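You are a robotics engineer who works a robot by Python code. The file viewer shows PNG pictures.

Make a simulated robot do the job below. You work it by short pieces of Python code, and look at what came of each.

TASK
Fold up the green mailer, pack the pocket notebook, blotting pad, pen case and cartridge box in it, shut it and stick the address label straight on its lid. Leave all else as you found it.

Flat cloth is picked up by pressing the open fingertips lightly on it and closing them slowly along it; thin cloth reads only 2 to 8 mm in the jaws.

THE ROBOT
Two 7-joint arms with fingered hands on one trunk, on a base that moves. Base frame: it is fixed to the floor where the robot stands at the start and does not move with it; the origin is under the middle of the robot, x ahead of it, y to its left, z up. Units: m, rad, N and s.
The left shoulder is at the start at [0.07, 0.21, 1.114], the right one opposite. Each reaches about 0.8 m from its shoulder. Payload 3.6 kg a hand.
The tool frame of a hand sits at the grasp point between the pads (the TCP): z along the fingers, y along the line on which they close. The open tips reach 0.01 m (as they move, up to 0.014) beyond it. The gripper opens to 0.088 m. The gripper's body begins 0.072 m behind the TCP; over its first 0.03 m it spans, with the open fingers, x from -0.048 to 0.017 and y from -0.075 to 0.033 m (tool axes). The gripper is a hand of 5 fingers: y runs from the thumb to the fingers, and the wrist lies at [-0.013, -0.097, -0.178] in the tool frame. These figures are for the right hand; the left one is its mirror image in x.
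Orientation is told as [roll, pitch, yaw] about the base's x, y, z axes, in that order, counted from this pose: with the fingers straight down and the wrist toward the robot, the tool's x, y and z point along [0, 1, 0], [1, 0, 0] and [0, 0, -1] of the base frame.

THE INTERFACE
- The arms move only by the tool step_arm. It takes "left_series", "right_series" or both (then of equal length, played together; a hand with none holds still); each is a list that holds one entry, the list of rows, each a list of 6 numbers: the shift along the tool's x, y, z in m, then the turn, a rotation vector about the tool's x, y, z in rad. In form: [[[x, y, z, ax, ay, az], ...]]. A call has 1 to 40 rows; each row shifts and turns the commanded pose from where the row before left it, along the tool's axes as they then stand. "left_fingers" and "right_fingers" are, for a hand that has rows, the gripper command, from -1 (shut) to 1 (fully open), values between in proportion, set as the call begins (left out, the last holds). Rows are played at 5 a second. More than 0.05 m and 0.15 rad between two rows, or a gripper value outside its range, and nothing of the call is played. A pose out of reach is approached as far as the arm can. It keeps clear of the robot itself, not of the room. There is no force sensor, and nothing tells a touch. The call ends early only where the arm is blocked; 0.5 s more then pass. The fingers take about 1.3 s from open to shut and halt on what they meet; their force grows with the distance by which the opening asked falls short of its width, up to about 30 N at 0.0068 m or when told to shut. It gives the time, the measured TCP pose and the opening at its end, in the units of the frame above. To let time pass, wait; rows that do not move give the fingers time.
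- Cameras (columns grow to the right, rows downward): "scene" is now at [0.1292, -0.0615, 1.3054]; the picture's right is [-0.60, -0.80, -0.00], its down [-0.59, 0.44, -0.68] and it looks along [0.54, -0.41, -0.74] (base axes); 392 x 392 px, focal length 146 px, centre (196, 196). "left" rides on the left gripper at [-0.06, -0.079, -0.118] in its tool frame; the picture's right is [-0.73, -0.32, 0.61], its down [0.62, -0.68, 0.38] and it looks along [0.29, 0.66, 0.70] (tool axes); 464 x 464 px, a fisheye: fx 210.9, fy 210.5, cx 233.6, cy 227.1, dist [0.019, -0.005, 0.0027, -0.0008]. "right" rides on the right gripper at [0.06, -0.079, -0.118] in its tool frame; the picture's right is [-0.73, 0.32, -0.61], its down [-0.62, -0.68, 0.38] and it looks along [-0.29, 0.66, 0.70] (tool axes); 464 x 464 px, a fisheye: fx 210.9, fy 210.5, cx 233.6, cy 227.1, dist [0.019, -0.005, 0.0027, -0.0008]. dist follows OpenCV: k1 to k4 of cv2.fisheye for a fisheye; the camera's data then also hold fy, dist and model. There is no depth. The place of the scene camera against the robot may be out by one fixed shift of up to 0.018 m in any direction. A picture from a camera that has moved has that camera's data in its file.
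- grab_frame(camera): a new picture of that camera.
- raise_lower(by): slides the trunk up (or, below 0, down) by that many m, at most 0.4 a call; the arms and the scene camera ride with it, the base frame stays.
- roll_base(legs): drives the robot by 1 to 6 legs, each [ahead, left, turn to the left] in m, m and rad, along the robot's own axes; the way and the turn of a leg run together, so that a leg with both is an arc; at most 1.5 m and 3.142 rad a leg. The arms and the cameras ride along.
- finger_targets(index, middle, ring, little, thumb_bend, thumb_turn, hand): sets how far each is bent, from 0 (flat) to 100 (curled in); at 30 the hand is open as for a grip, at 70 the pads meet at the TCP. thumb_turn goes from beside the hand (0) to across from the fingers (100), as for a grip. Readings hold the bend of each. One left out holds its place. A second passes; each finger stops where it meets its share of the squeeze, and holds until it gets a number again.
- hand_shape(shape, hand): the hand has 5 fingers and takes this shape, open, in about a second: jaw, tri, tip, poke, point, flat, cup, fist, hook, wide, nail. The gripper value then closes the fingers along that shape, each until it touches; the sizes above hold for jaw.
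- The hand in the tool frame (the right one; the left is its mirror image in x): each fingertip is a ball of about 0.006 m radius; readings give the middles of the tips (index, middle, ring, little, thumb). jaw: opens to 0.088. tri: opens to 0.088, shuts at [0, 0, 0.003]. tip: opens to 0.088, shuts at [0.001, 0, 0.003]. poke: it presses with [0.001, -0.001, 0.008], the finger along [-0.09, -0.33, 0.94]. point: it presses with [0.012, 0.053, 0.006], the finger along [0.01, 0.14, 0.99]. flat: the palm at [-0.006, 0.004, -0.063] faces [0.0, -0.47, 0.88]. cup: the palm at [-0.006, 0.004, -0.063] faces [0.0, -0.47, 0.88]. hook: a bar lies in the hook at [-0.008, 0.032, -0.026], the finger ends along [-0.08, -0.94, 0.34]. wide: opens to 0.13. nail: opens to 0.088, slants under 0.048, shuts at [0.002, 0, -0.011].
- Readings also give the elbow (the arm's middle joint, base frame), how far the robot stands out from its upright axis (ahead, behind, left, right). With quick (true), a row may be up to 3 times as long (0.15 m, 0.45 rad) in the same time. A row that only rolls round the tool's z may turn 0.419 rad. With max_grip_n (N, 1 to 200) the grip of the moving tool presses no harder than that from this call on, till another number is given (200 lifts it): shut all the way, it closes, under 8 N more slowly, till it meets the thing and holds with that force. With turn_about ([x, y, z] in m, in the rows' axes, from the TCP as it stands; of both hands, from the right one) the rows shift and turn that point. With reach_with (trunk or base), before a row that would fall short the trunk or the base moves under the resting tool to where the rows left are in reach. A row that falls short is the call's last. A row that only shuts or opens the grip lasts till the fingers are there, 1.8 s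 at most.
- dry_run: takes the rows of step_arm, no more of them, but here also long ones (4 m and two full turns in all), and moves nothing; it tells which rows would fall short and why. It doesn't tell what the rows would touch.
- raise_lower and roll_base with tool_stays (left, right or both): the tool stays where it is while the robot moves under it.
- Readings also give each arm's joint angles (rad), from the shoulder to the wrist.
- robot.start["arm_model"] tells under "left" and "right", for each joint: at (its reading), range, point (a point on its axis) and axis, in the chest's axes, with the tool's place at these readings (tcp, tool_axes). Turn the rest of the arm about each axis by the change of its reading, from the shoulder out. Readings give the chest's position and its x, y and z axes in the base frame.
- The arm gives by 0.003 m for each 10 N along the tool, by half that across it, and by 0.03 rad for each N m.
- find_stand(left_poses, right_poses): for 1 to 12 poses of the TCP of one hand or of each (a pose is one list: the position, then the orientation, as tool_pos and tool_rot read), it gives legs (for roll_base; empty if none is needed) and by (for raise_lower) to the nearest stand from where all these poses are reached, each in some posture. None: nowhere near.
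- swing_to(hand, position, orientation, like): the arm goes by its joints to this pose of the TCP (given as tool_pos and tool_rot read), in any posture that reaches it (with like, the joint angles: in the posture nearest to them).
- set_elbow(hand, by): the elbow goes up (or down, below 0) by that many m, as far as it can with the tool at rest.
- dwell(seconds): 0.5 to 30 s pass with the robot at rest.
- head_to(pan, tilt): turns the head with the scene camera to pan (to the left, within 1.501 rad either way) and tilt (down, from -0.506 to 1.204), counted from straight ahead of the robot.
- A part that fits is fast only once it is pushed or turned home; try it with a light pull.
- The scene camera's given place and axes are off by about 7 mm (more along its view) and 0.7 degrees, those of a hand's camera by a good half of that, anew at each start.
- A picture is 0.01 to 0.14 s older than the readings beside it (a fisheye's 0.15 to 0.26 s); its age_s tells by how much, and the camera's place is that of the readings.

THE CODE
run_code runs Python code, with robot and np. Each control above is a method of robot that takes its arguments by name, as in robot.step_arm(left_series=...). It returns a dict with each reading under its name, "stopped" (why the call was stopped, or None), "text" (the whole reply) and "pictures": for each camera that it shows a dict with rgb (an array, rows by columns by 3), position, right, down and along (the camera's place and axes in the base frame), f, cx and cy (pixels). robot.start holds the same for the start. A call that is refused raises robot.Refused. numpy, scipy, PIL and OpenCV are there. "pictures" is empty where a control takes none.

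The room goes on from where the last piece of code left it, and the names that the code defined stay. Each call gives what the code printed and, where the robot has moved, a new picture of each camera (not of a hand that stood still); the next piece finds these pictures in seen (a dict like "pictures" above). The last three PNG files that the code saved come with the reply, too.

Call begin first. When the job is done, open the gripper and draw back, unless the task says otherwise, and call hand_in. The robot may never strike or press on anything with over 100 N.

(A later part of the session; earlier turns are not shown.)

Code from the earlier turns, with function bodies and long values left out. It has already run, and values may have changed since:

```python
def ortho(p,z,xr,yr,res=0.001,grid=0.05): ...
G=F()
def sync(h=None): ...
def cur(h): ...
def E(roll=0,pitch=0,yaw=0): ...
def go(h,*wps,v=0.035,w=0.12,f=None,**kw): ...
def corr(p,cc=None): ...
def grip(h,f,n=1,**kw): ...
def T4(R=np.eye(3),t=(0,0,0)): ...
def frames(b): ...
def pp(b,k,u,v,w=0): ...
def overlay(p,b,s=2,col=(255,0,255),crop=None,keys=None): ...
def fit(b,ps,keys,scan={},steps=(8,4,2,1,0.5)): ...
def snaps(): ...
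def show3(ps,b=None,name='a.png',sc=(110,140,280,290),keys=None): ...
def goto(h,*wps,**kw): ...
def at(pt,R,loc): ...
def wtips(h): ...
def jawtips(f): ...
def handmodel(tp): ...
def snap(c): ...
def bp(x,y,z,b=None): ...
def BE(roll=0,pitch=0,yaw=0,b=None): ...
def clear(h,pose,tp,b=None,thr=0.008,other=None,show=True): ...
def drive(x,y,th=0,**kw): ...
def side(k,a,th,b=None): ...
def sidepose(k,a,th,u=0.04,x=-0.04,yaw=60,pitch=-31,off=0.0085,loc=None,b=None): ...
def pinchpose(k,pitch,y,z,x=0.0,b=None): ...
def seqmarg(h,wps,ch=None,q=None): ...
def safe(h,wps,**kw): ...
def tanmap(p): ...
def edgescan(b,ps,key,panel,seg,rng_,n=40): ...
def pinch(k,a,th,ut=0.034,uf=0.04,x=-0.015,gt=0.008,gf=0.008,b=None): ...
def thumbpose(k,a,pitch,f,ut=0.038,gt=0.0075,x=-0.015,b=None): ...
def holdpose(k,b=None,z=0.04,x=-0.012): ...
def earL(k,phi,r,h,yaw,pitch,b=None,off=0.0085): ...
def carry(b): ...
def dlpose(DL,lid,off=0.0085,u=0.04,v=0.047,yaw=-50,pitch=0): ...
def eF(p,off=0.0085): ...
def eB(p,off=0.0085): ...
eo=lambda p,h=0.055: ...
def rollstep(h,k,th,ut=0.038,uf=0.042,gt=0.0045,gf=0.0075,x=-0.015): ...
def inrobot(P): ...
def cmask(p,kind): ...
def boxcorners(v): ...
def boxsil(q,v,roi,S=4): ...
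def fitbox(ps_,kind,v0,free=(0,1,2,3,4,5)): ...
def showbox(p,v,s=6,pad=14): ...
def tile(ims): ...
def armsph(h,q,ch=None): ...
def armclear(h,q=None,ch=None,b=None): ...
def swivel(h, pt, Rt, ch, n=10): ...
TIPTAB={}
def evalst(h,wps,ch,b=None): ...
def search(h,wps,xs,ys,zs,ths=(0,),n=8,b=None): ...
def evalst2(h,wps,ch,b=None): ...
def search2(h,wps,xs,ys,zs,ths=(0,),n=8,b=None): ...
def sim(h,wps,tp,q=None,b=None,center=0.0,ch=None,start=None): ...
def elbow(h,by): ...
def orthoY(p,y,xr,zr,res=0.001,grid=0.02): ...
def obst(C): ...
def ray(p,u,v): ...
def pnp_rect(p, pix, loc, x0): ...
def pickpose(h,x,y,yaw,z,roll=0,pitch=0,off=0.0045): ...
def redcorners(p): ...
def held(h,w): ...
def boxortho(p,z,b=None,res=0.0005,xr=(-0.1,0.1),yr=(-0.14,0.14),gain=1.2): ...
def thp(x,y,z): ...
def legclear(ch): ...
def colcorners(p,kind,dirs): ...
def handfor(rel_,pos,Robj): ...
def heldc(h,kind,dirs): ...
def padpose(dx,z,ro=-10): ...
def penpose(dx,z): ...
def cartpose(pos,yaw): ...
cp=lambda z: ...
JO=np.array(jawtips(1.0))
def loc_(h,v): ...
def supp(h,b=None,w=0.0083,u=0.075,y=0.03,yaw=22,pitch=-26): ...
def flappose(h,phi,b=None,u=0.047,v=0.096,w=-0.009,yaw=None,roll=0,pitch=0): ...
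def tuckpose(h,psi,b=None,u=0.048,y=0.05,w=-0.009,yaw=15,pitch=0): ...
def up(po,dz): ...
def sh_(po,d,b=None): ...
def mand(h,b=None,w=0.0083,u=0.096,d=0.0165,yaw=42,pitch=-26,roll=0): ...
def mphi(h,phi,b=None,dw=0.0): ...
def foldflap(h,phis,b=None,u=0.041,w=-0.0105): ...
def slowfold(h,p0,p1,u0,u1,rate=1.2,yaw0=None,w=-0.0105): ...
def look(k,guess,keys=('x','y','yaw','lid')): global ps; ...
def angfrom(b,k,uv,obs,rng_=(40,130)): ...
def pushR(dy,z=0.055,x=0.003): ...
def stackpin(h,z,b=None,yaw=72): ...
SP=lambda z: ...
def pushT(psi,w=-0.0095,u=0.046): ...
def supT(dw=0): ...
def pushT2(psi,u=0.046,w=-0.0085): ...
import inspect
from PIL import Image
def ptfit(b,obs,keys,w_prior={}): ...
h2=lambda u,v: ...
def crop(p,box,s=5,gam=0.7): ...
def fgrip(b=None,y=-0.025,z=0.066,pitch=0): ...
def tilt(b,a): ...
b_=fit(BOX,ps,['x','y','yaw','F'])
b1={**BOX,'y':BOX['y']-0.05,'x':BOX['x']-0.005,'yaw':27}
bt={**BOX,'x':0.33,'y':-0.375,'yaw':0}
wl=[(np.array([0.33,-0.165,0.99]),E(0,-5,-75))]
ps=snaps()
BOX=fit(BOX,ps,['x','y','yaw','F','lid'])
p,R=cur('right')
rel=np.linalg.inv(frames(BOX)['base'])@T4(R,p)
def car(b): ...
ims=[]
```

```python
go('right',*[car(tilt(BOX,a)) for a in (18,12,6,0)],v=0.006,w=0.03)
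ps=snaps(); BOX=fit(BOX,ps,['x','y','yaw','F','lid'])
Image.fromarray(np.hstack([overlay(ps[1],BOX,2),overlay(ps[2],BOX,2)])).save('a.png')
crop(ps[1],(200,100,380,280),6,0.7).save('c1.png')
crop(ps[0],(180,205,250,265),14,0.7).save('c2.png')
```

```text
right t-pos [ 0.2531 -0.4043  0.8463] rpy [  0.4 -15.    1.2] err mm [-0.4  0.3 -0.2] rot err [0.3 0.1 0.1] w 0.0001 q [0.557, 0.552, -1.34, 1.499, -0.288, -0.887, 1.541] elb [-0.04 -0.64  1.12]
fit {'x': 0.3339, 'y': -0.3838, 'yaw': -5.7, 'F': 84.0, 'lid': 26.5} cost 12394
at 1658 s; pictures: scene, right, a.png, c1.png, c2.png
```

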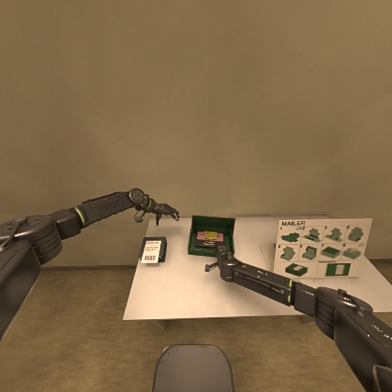

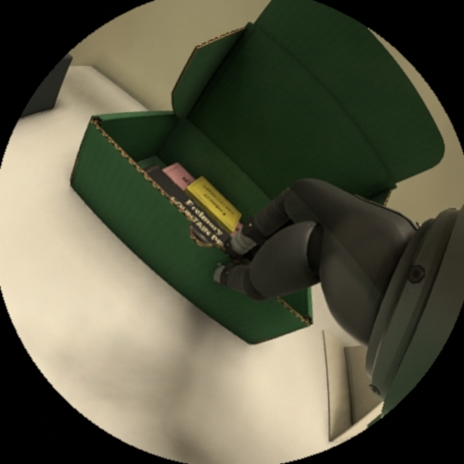

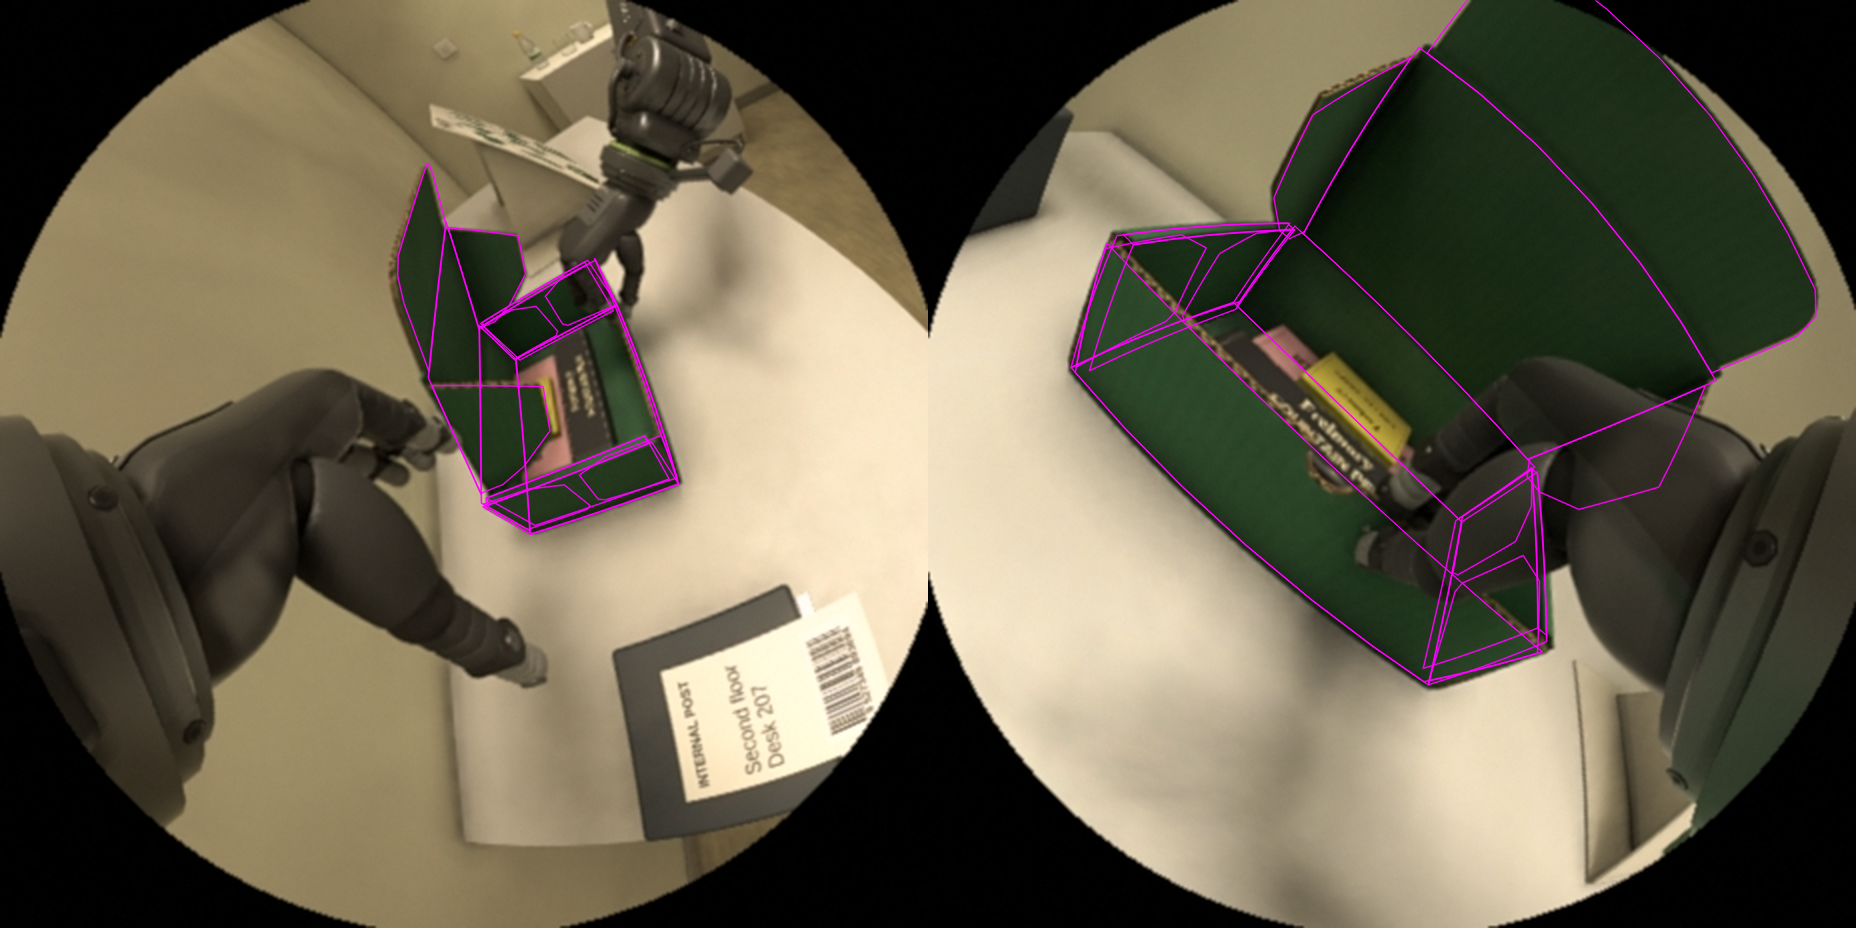

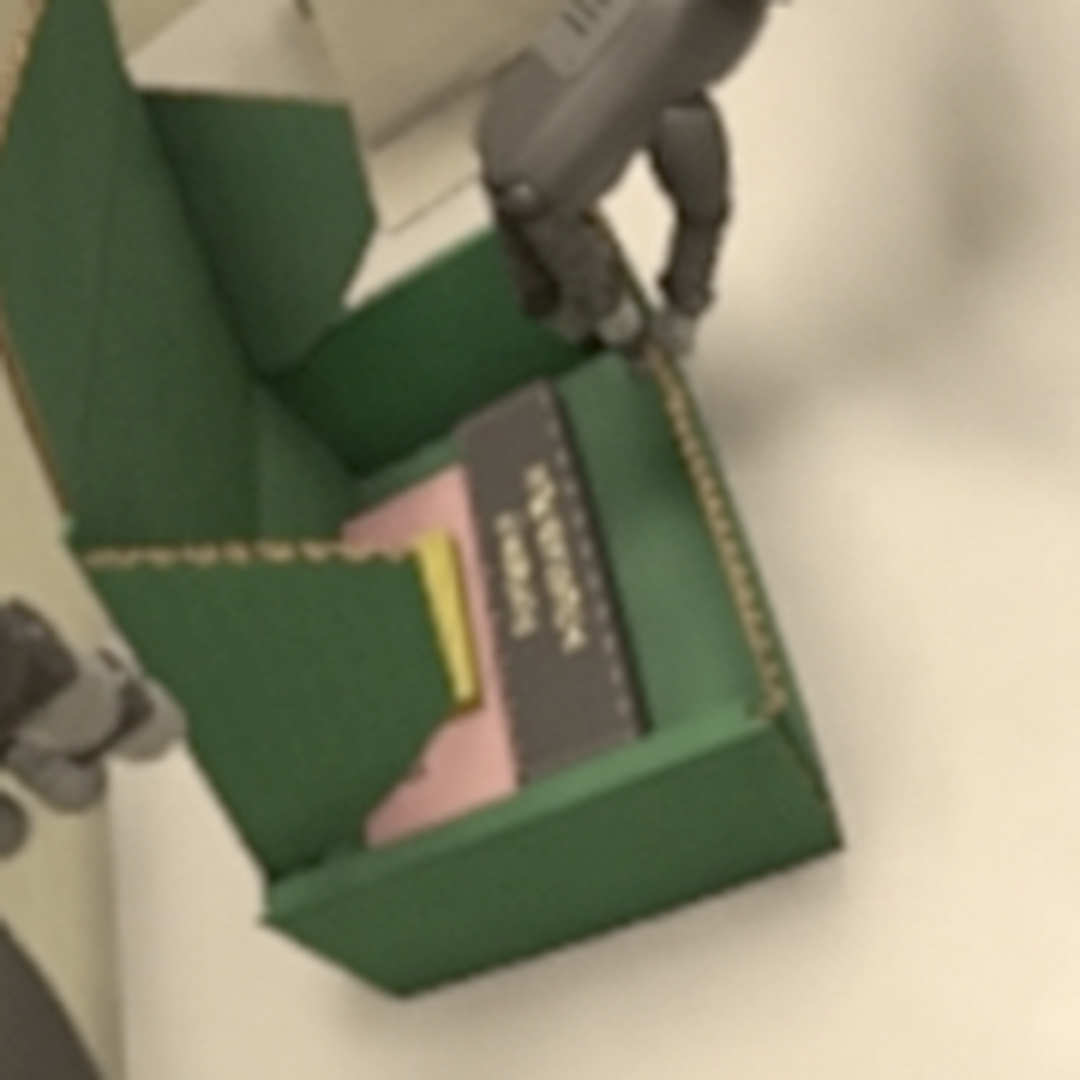

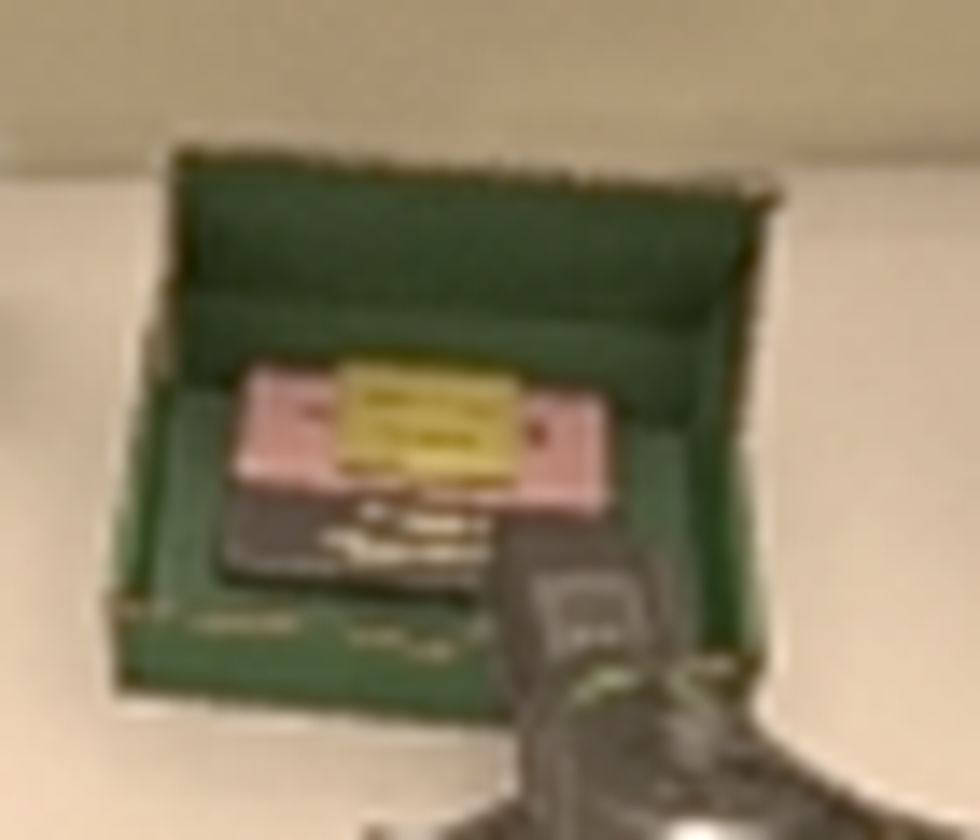

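```python
bw={**BOX,'x':0.445,'y':-0.385,'yaw':1.0}
sim('right',[car(bw),car({**bw,'x':0.49})],jawtips(-1),b={**BOX,'x':2})
wl=[(np.array([0.42,-0.165,0.99]),E(0,-5,-75))]
sim('left',wl,JO,b=bw)
goto('right',car({**BOX,'yaw':1.0,'x':0.35}),car(bw),v=0.008,w=0.04)
goto('left',*wl)
G.focus=np.array([0.43,-0.38,0.85])
ps=snaps(); BOX=fit(bw,ps,['x','y','yaw','F','lid'])
Image.fromarray(np.hstack([overlay(ps[1],BOX,2),overlay(ps[2],BOX,2)])).save('a.png')
ortho(corr(ps[1]),0.78,(0.3,0.62),(-0.6,0.1),0.0007).save('c1.png')
```

```text
0 ok [ 0.79  0.37 -1.4   0.95 -0.06 -0.46  1.37] marg 0.59 arm {} hand {}
1 ok [ 0.89  0.16 -1.46  0.51  0.08 -0.23  1.3 ] marg 0.47 arm {} hand {}
0 FAIL [ 1.21  0.25 -1.42  0.46  2.14 -1.04 -1.41] marg 0.37 arm {} hand {}
right t-pos [ 0.3663 -0.4135  0.8454] rpy [ -0.2 -15.    8.3] err mm [-1.3  0.7 -1.1] rot err [-0.2 -0.   0. ] w 0.0001 q [0.803, 0.374, -1.422, 0.963, -0.072, -0.469, 1.403] elb [ 0.02 -0.58  1.15]
['left hand out of reach, approached as far as the arm can: row 3 (row 3: the arm is stretched; short by 0.028 m and 0.0 rad)', "left joints allow a turn about the tool's z of: [0.0, 0.0]"]
left t-pos [ 0.3948 -0.1667  0.99  ] rpy [  0.   -5.  -74.9] err mm [-25.2  -1.7   0. ] rot err [-0.  -0.   0.1] w 0.0819 q [1.232, 0.171, -1.457, 0.274, 2.203, -1.096, -1.511] elb [ 0.09 -0.05  1.25]
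Traceback (most recent call last):
  File "code263", line 7, in <module>
    goto('left',*wl)
    ~~~~^^^^^^^^^^^^
  File "code21", line 9, in goto
    kw['quiet']=True; sync(h); r=go(h,*wps,**kw)
                                 ~~^^^^^^^^^^^^^
  File "code4", line 59, in go
    return play({h:densify(h,wps,v,w)},{} if f is None else {h:f},**kw)
  File "code23", line 20, in play
    raise Abort('move did not arrive')
Abort: move did not arrive
at 1666 s; pictures: scene, right, left
```

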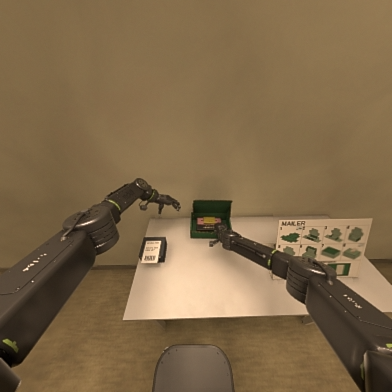

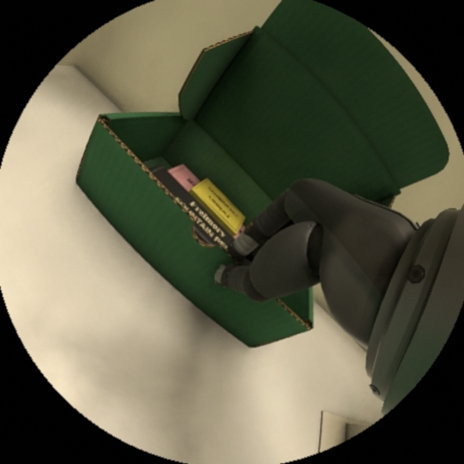

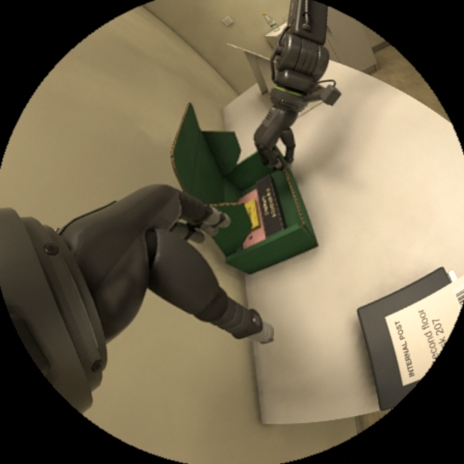

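```python
G.focus=np.array([0.43,-0.38,0.85])
ps=snaps(); BOX=fit(bw,ps,['x','y','yaw','F','lid'])
Image.fromarray(np.hstack([overlay(ps[1],BOX,2),overlay(ps[2],BOX,2)])).save('a.png')
ortho(corr(ps[1]),0.78,(0.3,0.62),(-0.6,0.1),0.0007).save('c1.png')
ortho(corr(ps[0]),0.78,(0.3,0.62),(-0.8,0.1),0.0009).save('c2.png')
```

```text
fit {'x': 0.445, 'y': -0.3886, 'yaw': -0.2, 'F': 84.0, 'lid': 26.5} cost 10738
at 1668 s; pictures: a.png, c1.png, c2.png
```

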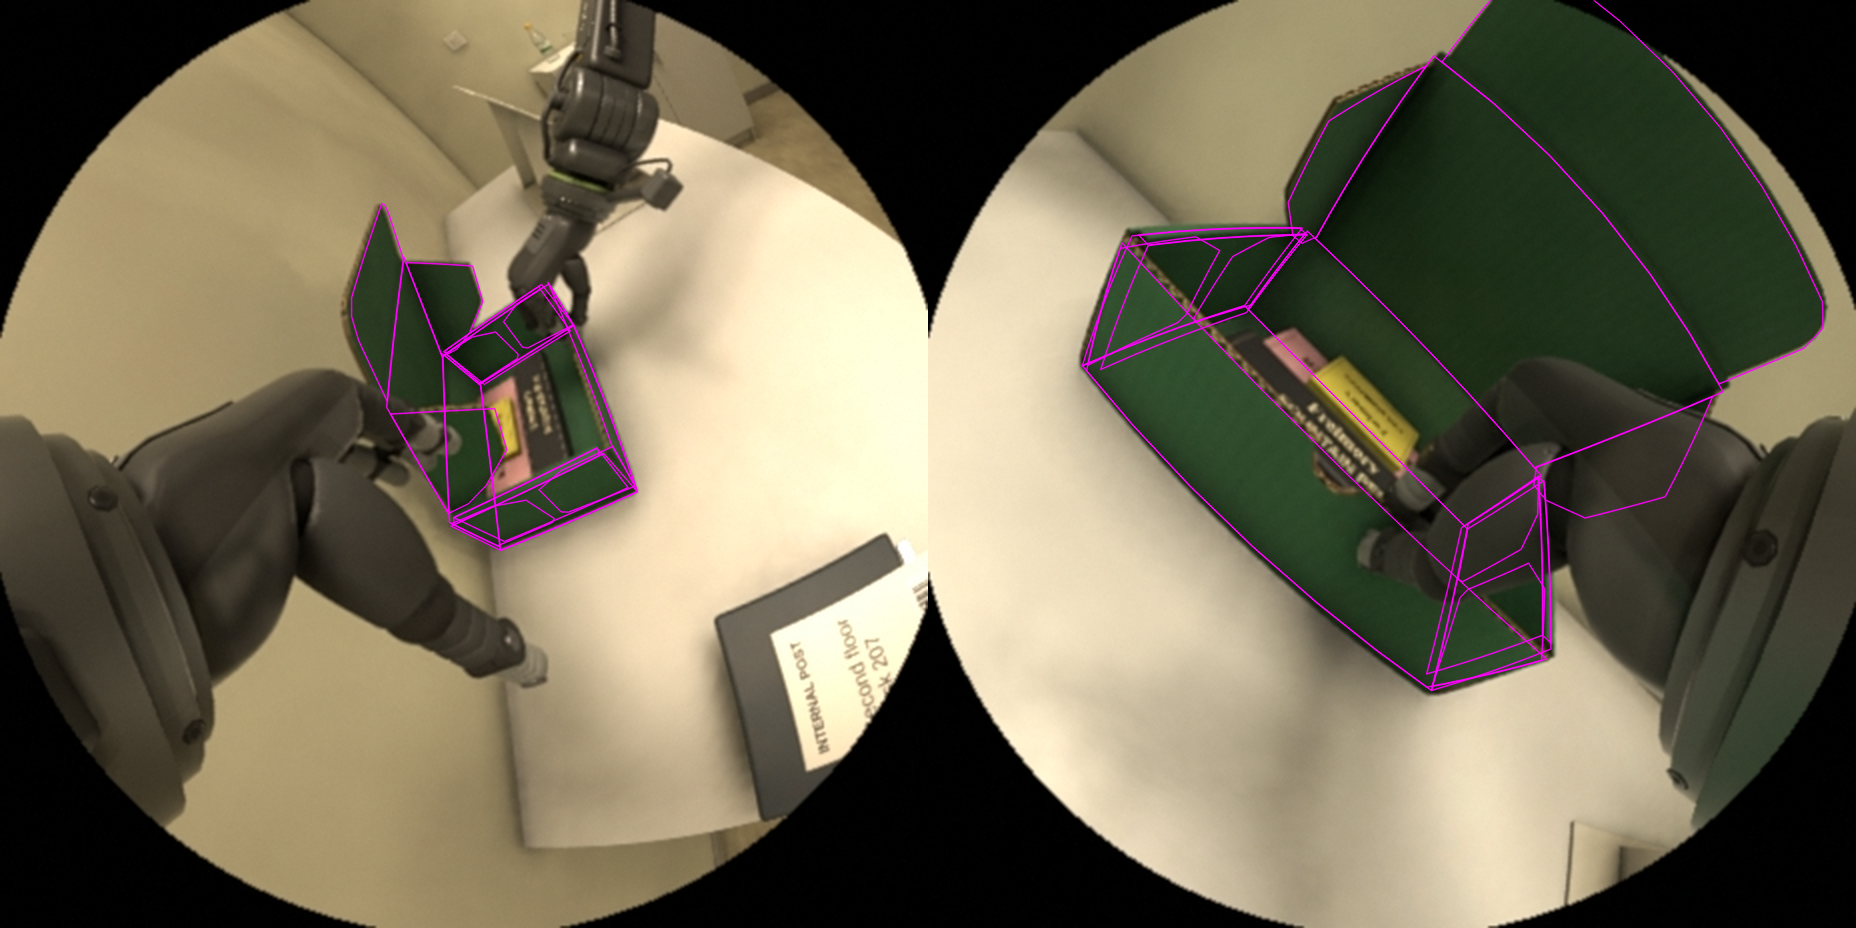

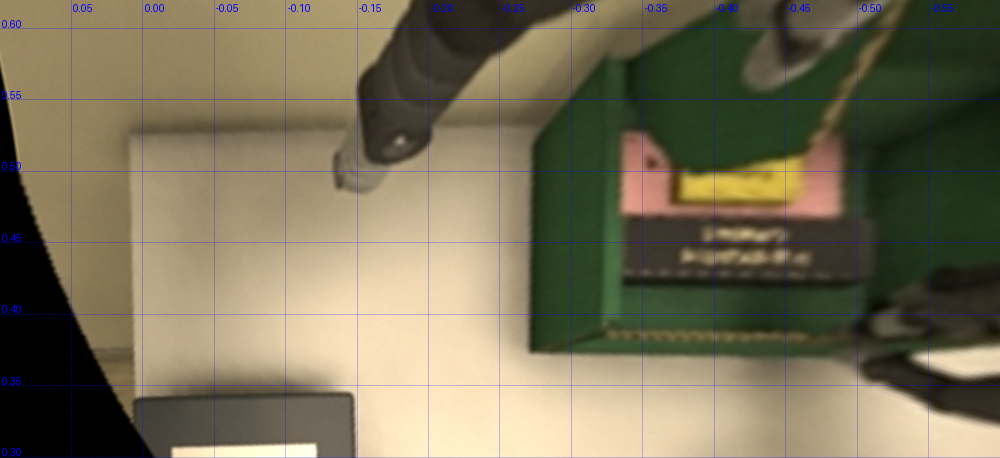

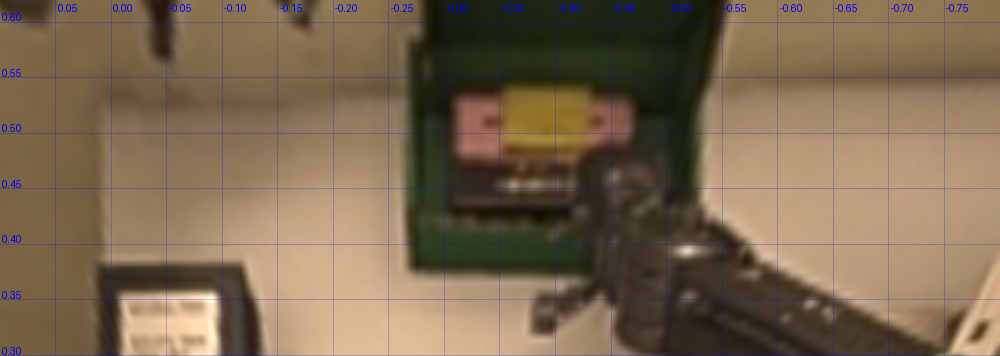

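```python
p0_,R0_=cur('right')
def boxnow(keys=('x','yaw','F')):
    global BOX
    pl=snap('left'); BOX=fit(BOX,[pl,snap('scene')],list(keys)); return pl
pl=boxnow()
for d in (0.018,0.026,0.032):
    go('right',(p0_+[d,0,0],R0_),v=0.003); print(G.r['right_bend'])
    pl=boxnow()
Image.fromarray(overlay(pl,BOX,2)).save('a.png')
```

```text
fit {'x': 0.448, 'yaw': 1.0, 'F': 84.0} cost 3003
right t-pos [ 0.3838 -0.4173  0.8439] rpy [ -0.1 -15.    8.3] err mm [-1.8 -3.1 -2.6] rot err [-0.1 -0.   0. ] w 0.0001 q [0.833, 0.319, -1.429, 0.84, -0.033, -0.401, 1.374] elb [ 0.03 -0.57  1.15]
[70.0, 71.0, 71.0, 72.0, 69.0, 100.0]
fit {'x': 0.4633, 'yaw': 0.55, 'F': 83.5} cost 3080
right t-pos [ 0.3939 -0.4171  0.8448] rpy [ -0.1 -14.9   8.3] err mm [ 0.3 -2.9 -1.7] rot err [-0.1  0.1  0. ] w 0.0001 q [0.853, 0.278, -1.44, 0.756, 0.0, -0.36, 1.354] elb [ 0.03 -0.55  1.16]
[71.0, 71.0, 71.0, 72.0, 69.0, 100.0]
fit {'x': 0.4687, 'yaw': 3.1, 'F': 87.0} cost 3174
right t-pos [ 0.3952 -0.4158  0.8457] rpy [  0.1 -14.8   8.4] err mm [-4.4 -1.6 -0.8] rot err [-0.   0.2  0.2] w 0.0001 q [0.864, 0.257, -1.449, 0.709, 0.023, -0.335, 1.34] elb [ 0.04 -0.55  1.16]
[70.0, 71.0, 71.0, 72.0, 69.0, 100.0]
fit {'x': 0.4672, 'yaw': 2.65, 'F': 88.0} cost 3191
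at 1680 s; pictures: scene, right, a.png
```

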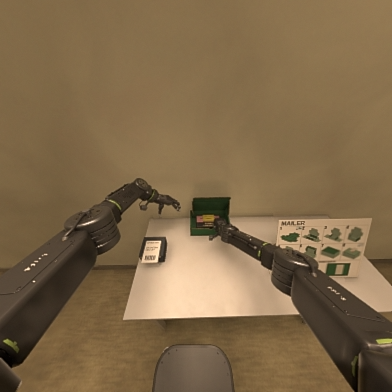

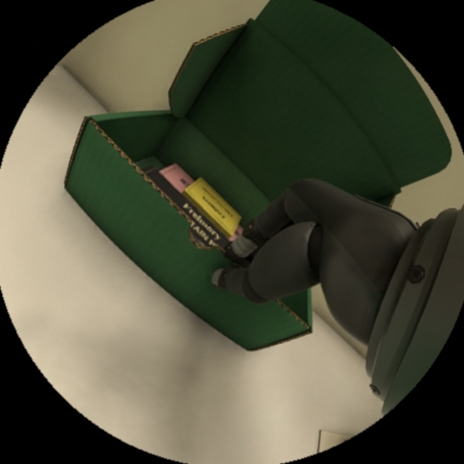

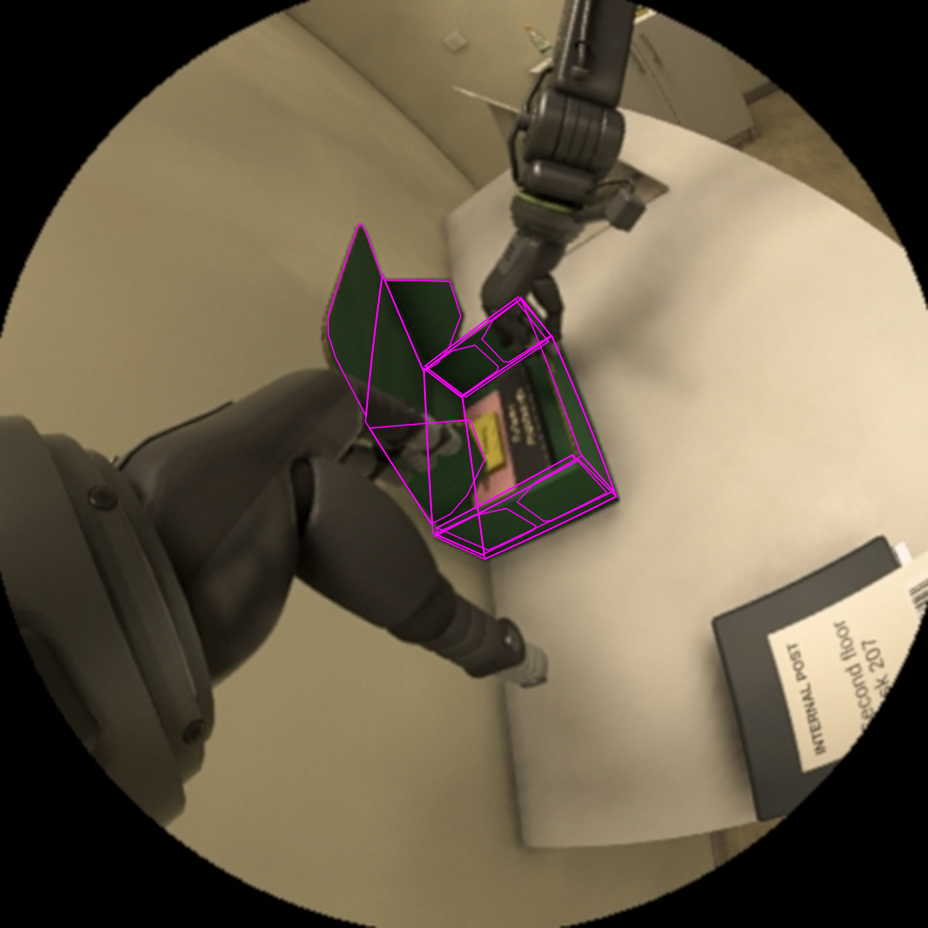

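```python
print(wtips('right').round(4))
WALLC=wtips('right').copy()
sync('right'); p,R=cur('right')
go('right',(p+[-0.0008,0,0],R),v=0.003)
grip('right',-0.35,n=3,max_grip_n=200)
goto('right',(p+[-0.004,0,0.03],R),(p+[-0.06,0,0.06],R),(p+[-0.16,-0.04,0.12],E(0,-10,15)),v=0.015)
p,R=cur('left')
goto('left',(np.array([0.30,-0.17,1.0]),E(0,-5,-60)))
ps=snaps(); BOX=fit({**BOX,'yaw':2},ps,['x','y','yaw','F','lid','T'])
show3(ps,BOX,sc=(150,160,290,300))
```

```text
[[ 0.3967 -0.4101  0.8432]
 [ 0.3997 -0.4244  0.843 ]
 [ 0.3996 -0.4378  0.8461]
 [ 0.3977 -0.4519  0.8551]
 [ 0.3868 -0.4161  0.8396]]
right t-pos [ 0.3957 -0.4156  0.8457] rpy [  0.1 -14.8   8.3] err mm [1.2 0.3 0. ] rot err [ 0.1  0.  -0.1] w 0.0001 q [0.864, 0.255, -1.449, 0.707, 0.024, -0.335, 1.34] elb [ 0.04 -0.55  1.16]
right t-pos [ 0.2341 -0.4557  0.9652] rpy [  0.2 -10.   14.9] err mm [-1.2  0.1 -0.5] rot err [ 0.2  0.1 -0.1] w 0.0292 q [0.887, 0.951, -1.504, 1.953, 0.192, -0.824, 1.248] elb [-0.04 -0.73  1.22]
left t-pos [ 0.3004 -0.1699  1.0001] rpy [ -0.1  -5.1 -60. ] err mm [0.4 0.1 0.1] rot err [-0.1 -0.  -0.1] w 0.0818 q [1.377, 0.714, -1.868, 1.464, 1.845, -0.447, -0.539] elb [0.05 0.1  1.29]
fit {'x': 0.4684, 'y': -0.3862, 'yaw': 1.25, 'F': 90.0, 'lid': 26.5, 'T': 7.0} cost 5370
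at 1693 s; pictures: scene, right, left, a.png, s_a.png
```

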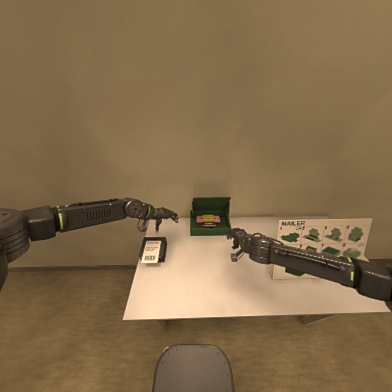

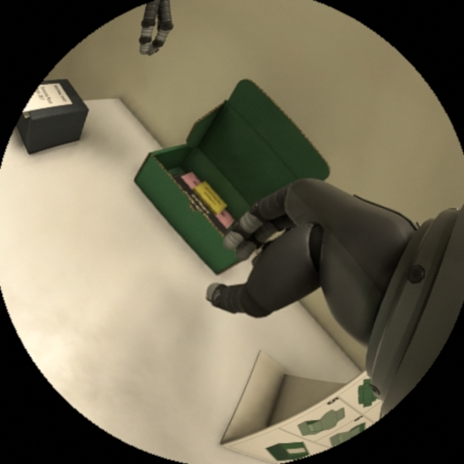

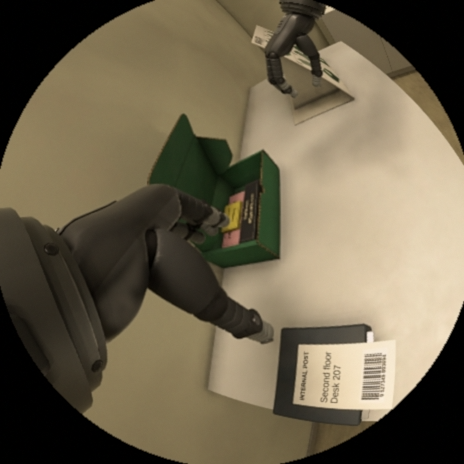

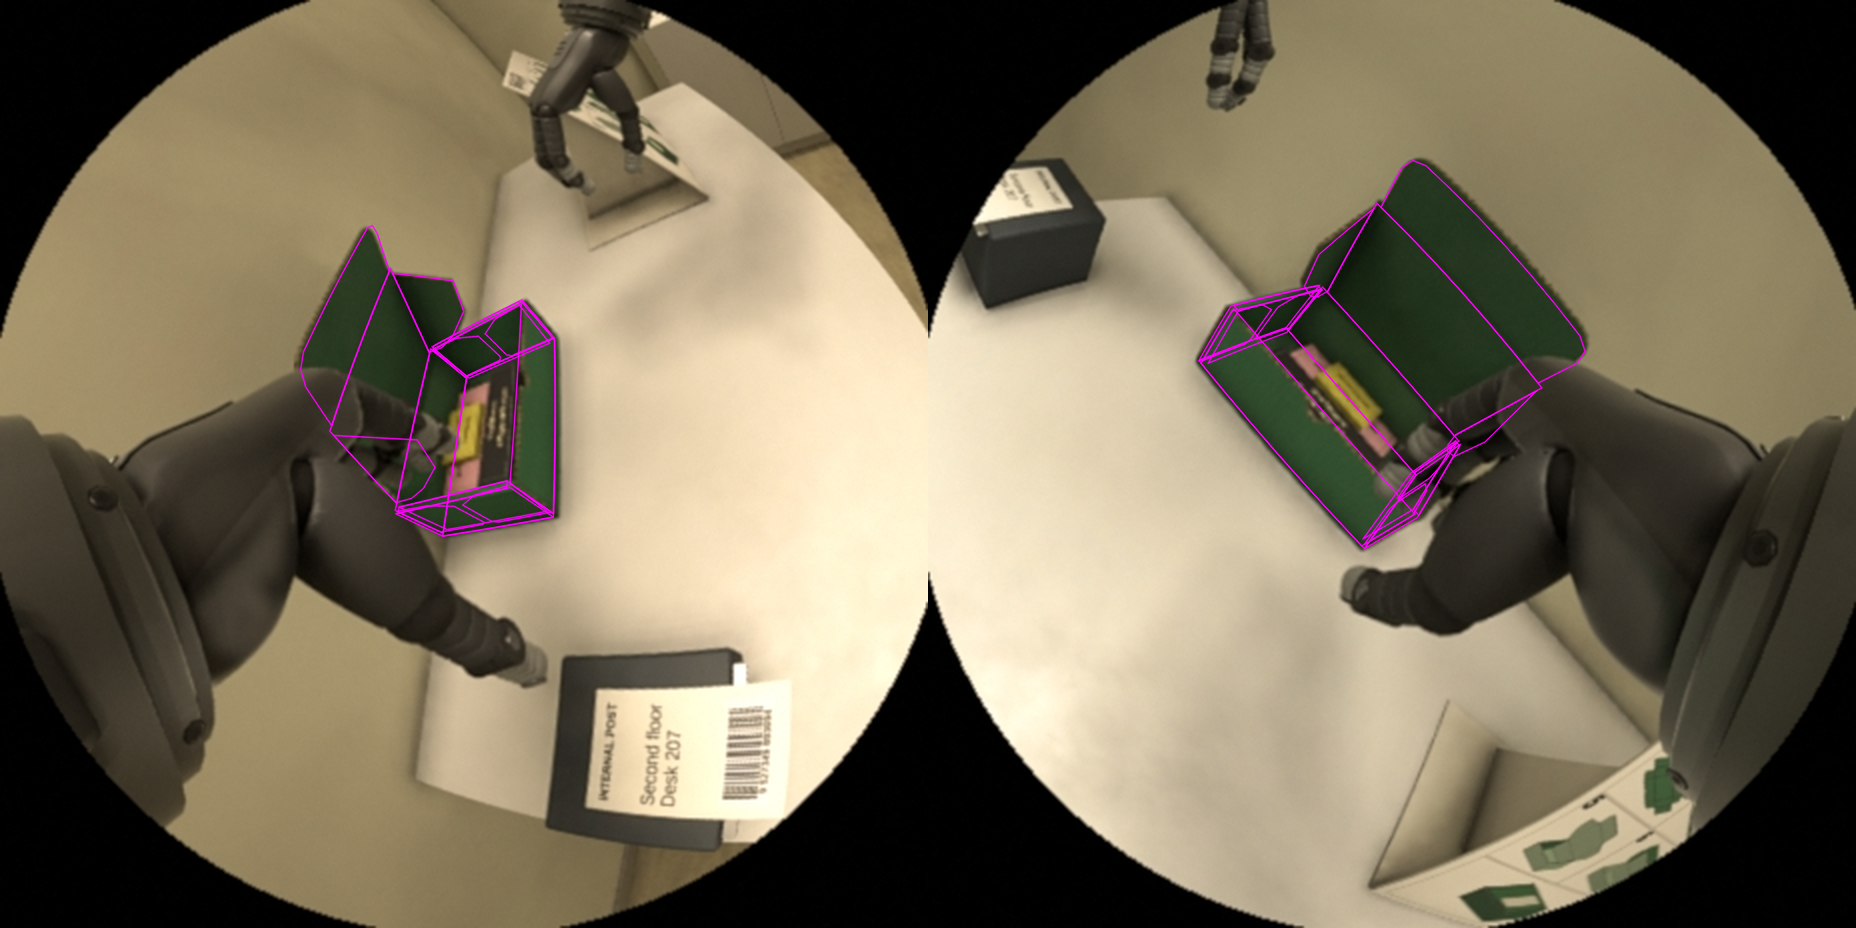

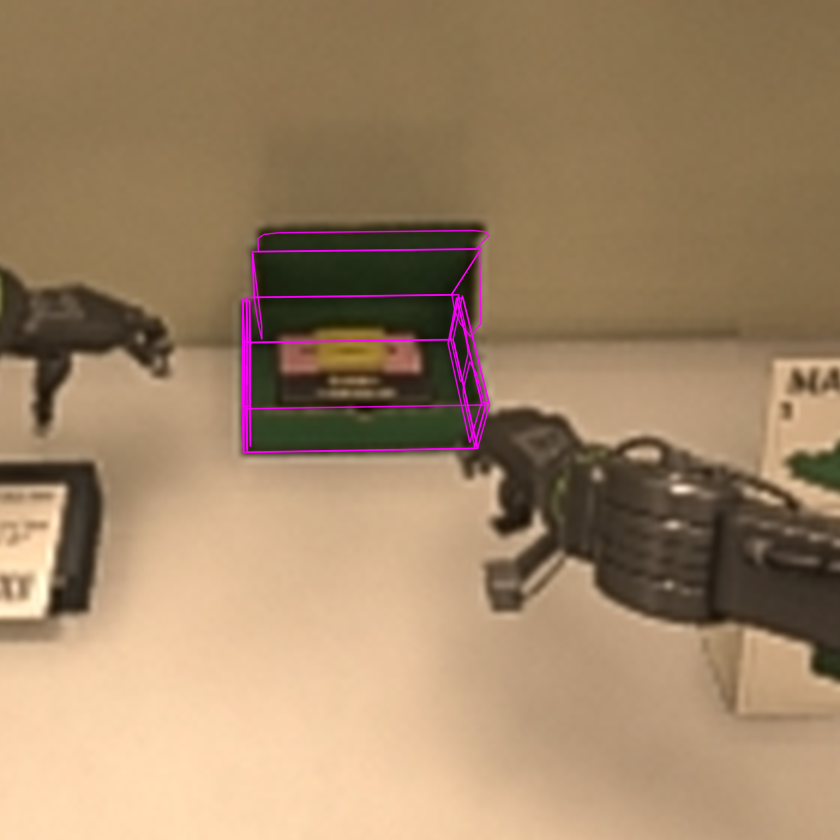

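```python
BOX.update(x=0.4655,yaw=1.25,F=89.5,T=5)
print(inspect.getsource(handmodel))
# thumb path: (lid,T,u)
def fulcrum_lid(alpha,b=None):
    # lid angle for which the tuck (absolute angle alpha below horizontal) just rests on the front wall's outer top edge
    b=b or BOX; best=None
    for lid in np.arange(92,40,-0.1):
        T_=alpha-(lid-91)
        M=frames({**b,'lid':lid,'T':T_}); e=M['F']@np.array([0.0735,0.05,-0.0015,1]); l=np.linalg.inv(M['T'])@e
        if l[2]>=0.0015: return lid,T_,l[0]
for a in (0,10,20,30,40,50,60,65,70): print(a,np.round(fulcrum_lid(a),3))
for lid,T_ in ((58,104),(58,108),(60,106),(60,108),(62,106),(63,106),(63,108),(65,106),(68,104),(72,101)):
    bb={**BOX,'lid':lid,'T':T_}; t=np.linalg.inv(frames(bb)['base'])@np.r_[pp(bb,'T',0.068,0),1]; c=np.linalg.inv(frames(bb)['base'])@np.r_[pp(bb,'T',0.0485,0,-0.0075),1]
    print(lid,T_,'tip',t[[0,2]].round(4),'thumb',c[[0,2]].round(4))
print(TIPTAB if len(str(TIPTAB))<3000 else str(TIPTAB)[:3000])
```

```text
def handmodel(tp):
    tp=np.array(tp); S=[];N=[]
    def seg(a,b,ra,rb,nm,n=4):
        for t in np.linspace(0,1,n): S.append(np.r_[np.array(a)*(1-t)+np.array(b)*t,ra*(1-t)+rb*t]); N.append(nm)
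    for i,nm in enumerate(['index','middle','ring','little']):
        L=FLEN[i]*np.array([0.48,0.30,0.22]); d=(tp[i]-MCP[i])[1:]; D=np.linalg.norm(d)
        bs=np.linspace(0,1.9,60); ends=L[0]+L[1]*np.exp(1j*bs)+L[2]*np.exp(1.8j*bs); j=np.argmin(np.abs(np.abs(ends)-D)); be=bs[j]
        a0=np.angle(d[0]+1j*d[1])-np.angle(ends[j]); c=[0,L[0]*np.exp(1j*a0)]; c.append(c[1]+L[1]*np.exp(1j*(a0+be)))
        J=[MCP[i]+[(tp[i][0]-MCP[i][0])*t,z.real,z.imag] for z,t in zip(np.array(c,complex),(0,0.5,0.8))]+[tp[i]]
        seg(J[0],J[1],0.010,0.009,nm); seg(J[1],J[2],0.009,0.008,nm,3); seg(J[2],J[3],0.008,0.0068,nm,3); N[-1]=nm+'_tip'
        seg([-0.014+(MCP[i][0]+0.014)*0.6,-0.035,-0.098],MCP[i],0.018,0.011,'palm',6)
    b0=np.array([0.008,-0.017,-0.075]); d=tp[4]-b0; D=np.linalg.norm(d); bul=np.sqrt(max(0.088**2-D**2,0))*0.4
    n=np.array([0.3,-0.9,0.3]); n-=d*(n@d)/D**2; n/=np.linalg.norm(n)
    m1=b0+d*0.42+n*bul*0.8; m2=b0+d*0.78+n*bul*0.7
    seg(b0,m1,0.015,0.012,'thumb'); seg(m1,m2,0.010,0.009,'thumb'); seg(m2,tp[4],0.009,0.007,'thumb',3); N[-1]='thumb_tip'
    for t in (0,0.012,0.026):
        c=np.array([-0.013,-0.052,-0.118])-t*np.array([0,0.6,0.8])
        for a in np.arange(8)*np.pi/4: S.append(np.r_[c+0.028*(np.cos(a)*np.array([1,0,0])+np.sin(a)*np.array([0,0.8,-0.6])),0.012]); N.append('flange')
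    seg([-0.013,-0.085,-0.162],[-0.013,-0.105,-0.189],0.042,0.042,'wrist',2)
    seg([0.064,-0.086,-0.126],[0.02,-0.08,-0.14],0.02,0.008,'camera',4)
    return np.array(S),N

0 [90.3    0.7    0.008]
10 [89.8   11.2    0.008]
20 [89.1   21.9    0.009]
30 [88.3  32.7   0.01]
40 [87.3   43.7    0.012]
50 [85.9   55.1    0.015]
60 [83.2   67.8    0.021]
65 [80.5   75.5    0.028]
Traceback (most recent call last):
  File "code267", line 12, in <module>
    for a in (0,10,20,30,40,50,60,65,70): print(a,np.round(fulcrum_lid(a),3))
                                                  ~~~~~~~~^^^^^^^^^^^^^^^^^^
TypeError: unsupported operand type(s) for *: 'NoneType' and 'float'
at 1693 s; pictures: none, as the robot has not moved
```

```python
THT=np.array([0.0,-0.0494,0.0007])
def thumbT(lid,T_,u,pitch=-30,yaw=10,v=0.0,w=-0.0078,b=None):
    b=b or BOX
    return at(pp({**b,'lid':lid,'T':T_},'T',u,v,w),BE(0,pitch,yaw,b),THT)
def uroll(lid,T_,u0=0.058): return u0-0.006*np.radians(lid-91+T_+15)
TP=[(70,5),(80,4),(90.3,1),(89.1,22),(87.3,44),(85.5,56),(82,66),(75,76),(66,86),(58,94),(56,103),(57,110),(62,109),(67,106)]
WT_=[thumbT(l,t,uroll(l,t)) for l,t in TP]
for (l,t),po in zip(TP,WT_): print(l,t,round(uroll(l,t),4),po[0].round(3),end=' '); clear('right',po,JO,{**BOX,'lid':l,'T':t},thr=0.01)
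def fingT(lid,u,T_=5,pitch=0,yaw=5,w=-0.0078):
    return at(pp({**BOX,'lid':lid,'T':T_},'T',u,0.0,w),BE(0,pitch,yaw),JO[1])
WF=[fingT(l,0.04) for l in (27,45,60,75,89)]
for l,po in zip((27,45,60,75,89),WF): print(l,po[0].round(3),end=' '); clear('right',po,JO,{**BOX,'lid':l},thr=0.015)
HD=(bp(0.04,0.075,0.0735+0.0015+0.009+0.003),BE(0,-10,-55))
clear('left',HD,jawtips(-1),{**BOX,'lid':90,'T':1},thr=0.04,other=('right',WT_[4],JO))
bc={**BOX,'lid':90,'T':1}
res=search2('right',WF+WT_[::2],[-0.22,-0.17],[-0.32,-0.38],[1.3,1.35,1.4],b=bc)
VW=(bp(-0.02,0.2,0.10),BE(0,-15,-65))
res=search2('left',[up(HD,0.1),HD,VW],[-0.22,-0.17],[-0.32,-0.38],[1.3,1.35,1.4],b=bc)
```

```text
70 5 0.0581 [ 0.396 -0.38   0.955] T: thumb_tip -1, thumb 4
80 4 0.0572 [ 0.387 -0.381  0.922] T: thumb_tip -1, thumb 6
90.3 1 0.0564 [ 0.384 -0.381  0.89 ] T: thumb_tip -1, thumb 6
89.1 22 0.0543 [ 0.387 -0.381  0.874] T: thumb_tip -1, thumb 8
87.3 44 0.0522 [ 0.396 -0.38   0.862] T: thumb_tip -1, thumb 8
85.5 56 0.0511 [ 0.403 -0.38   0.86 ] lid: middle_tip 10 | T: thumb_tip -1, thumb 7
82 66 0.0505 [ 0.408 -0.38   0.865] lid: middle_tip 10, index_tip 10 | T: thumb_tip -1, thumb 7
75 76 0.0501 [ 0.414 -0.38   0.88 ] T: thumb_tip -1, thumb 7
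66 86 0.05 [ 0.423 -0.38   0.9  ] T: thumb_tip -1, thumb 7
58 94 0.05 [ 0.432 -0.38   0.917] T: thumb_tip -1, thumb 7
56 103 0.0493 [ 0.44  -0.379  0.919] T: thumb_tip -1, thumb 6
57 110 0.0485 [ 0.445 -0.379  0.914] T: thumb_tip 0, thumb 5
62 109 0.0481 [ 0.442 -0.379  0.903] T: thumb_tip 0, thumb 5
67 106 0.0478 [ 0.438 -0.379  0.892] F: thumb_tip 2, thumb 9 | T: thumb_tip 0, thumb 5
27 [ 0.413 -0.383  1.023] T: index_tip -1, middle_tip 0, ring_tip 2, index 2
45 [ 0.366 -0.384  0.992] T: index_tip -1, middle_tip -1, ring_tip 3, index 5
60 [ 0.336 -0.385  0.955] T: middle_tip 0, index_tip 0, ring_tip 3, index 6
75 [ 0.316 -0.385  0.913] T: middle_tip 0, index_tip 0, ring_tip 3, middle 7
89 [ 0.308 -0.385  0.869] T: middle_tip -1, index_tip 1, ring_tip 2, middle 7
wall: little -5, palm -3, ring -1, little_tip 3 | B: ring_tip 10, ring 13, middle 17, middle_tip 17 | BL: ring_tip 29, thumb 29, little_tip 29, thumb_tip 31 | L: thumb 28, little_tip 30, ring_tip 31, thumb_tip 33 | Ls: thumb 23, ring_tip 25, little_tip 25, thumb_tip 26 | Li: thumb 23, ring_tip 25, little_tip 25, thumb_tip 26 | lid: thumb_tip 1, index_tip 3, middle_tip 3, ring_tip 6 | DL: thumb 19, ring_tip 20, thumb_tip 21, little_tip 22
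0.39 (-0.22, -0.32, 1.3, 0) [0.53, 0.48, 0.45, 0.43, 0.42, 0.49, 0.49, 0.49, 0.5, 0.5, 0.51, 0.51] {'card': 135, 'box': 58, 'wall': 154, 'table': 126, 'disp': 254} [ 1.66  0.36 -2.04  1.4   1.06 -0.83  1.25] elb [ 0.14 -0.61  1.31]
0.39 (-0.22, -0.32, 1.35, 0) [0.57, 0.53, 0.51, 0.49, 0.48, 0.54, 0.58, 0.59, 0.59, 0.6, 0.6, 0.61] {'card': 150, 'box': 58, 'wall': 154, 'table': 126, 'disp': 254} [ 1.52  0.35 -1.99  1.32  0.95 -0.8   1.27] elb [ 0.14 -0.61  1.32]
0.39 (-0.22, -0.32, 1.4, 0) [0.47, 0.44, 0.43, 0.43, 0.42, 0.55, 0.55, 0.5, 0.44, 0.57, 0.57, 0.5] {'card': 169, 'box': 58, 'wall': 154, 'table': 126, 'disp': 254} [ 1.46  0.28 -2.09  1.21  0.91 -0.69  1.34] elb [ 0.15 -0.59  1.35]
0.39 (-0.22, -0.38, 1.3, 0) [0.48, 0.43, 0.41, 0.42, 0.46, 0.43, 0.46, 0.5, 0.5, 0.52, 0.53, 0.52] {'card': 126, 'box': 58, 'wall': 154, 'table': 126, 'disp': 254} [ 1.57  0.23 -1.9   1.29  1.02 -0.94  1.24] elb [ 0.15 -0.63  1.29]
0.39 (-0.22, -0.38, 1.35, 0) [0.57, 0.52, 0.5, 0.47, 0.45, 0.48, 0.46, 0.46, 0.46, 0.48, 0.49, 0.47] {'card': 146, 'box': 58, 'wall': 154, 'table': 126, 'disp': 254} [ 1.5   0.18 -1.99  1.21  0.98 -0.84  1.3 ] elb [ 0.15 -0.62  1.32]
0.39 (-0.17, -0.32, 1.4, 0) [0.49, 0.47, 0.45, 0.43, 0.42, 0.43, 0.48, 0.47, 0.48, 0.5, 0.51, 0.51] {'card': 146, 'box': 58, 'wall': 154, 'table': 126, 'disp': 254} [ 1.46  0.38 -2.08  1.48  0.72 -0.82  1.53] elb [ 0.19 -0.62  1.36]
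0.38 (-0.17, -0.32, 1.35, 0) [0.51, 0.44, 0.41, 0.41, 0.46, 0.38, 0.41, 0.48, 0.5, 0.51, 0.52, 0.52] {'card': 125, 'box': 58, 'wall': 154, 'table': 126, 'disp': 254} [ 1.53  0.44 -2.    1.58  0.81 -0.91  1.45] elb [ 0.19 -0.63  1.33]
0.38 (-0.17, -0.38, 1.4, 0) [0.49, 0.42, 0.4, 0.43, 0.49, 0.38, 0.45, 0.47, 0.45, 0.5, 0.51, 0.48] {'card': 139, 'box': 58, 'wall': 154, 'table': 126, 'disp': 254} [ 1.37  0.25 -1.95  1.38  0.72 -0.92  1.48] elb [ 0.19 -0.64  1.33]
at 1693 s; pictures: none, as the robot has not moved
```

```python
grip('left',-1); grip('right',1)
goto('left',(np.array([0.29,-0.155,0.97]),E(0,-15,-58)))
drive(-0.22,-0.32,0)
VW=(np.array([0.36,-0.195,0.95]),E(0,-15,-58))
sim('left',[VW],jawtips(-1)); goto('left',VW)
f0=fingT(26.5,0.04,w=-0.020)
wr=[(np.array([0.30,-0.42,1.075]),E(0,-5,10)),up(f0,0.055),f0]
sim('right',wr,JO)
ps=snaps(); b_=fit(BOX,ps,['x','y','yaw','F','lid','T']); show3(ps,b_,sc=(140,160,280,300))
```

```text
left t-pos [ 0.2909 -0.1566  0.9703] rpy [ -0.2 -15.4 -58.2] err mm [ 0.9 -1.6  0.3] rot err [-0.4 -0.  -0.3] w 0.0002 q [1.103, 0.808, -1.634, 1.464, 2.012, -0.335, -0.887] elb [0.01 0.13 1.25]
base [-0.2169 -0.3149 -0.001 ] chest [-0.2112 -0.3188  1.3531] []
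0 ok [ 1.05  0.71 -1.57  1.31  2.06 -0.37 -0.99] marg 0.80 arm {} hand {}
left t-pos [ 0.3601 -0.194   0.9486] rpy [  0.4 -15.1 -57.7] err mm [ 0.1  1.  -1.4] rot err [ 0.1 -0.4  0.4] w 0.0002 q [1.045, 0.719, -1.574, 1.328, 2.037, -0.358, -0.965] elb [0.07 0.07 1.23]
0 ok [ 1.13  0.77 -1.43  2.05  0.55 -1.25  1.2 ] marg 0.17 arm {} hand {}
1 ok [ 1.27  0.42 -1.39  1.39  0.78 -1.15  0.95] marg 0.18 arm {} hand {'T': 31}
2 ok [ 1.19  0.39 -1.43  1.31  0.71 -1.05  0.97] marg 0.29 arm {} hand {'lid': 36, 'T': 11}
fit {'x': 0.4691, 'y': -0.3844, 'yaw': 2.0, 'F': 88.0, 'lid': 26.5, 'T': 5.0} cost 6709
at 1714 s; pictures: scene, right, left, a.png, s_a.png
```

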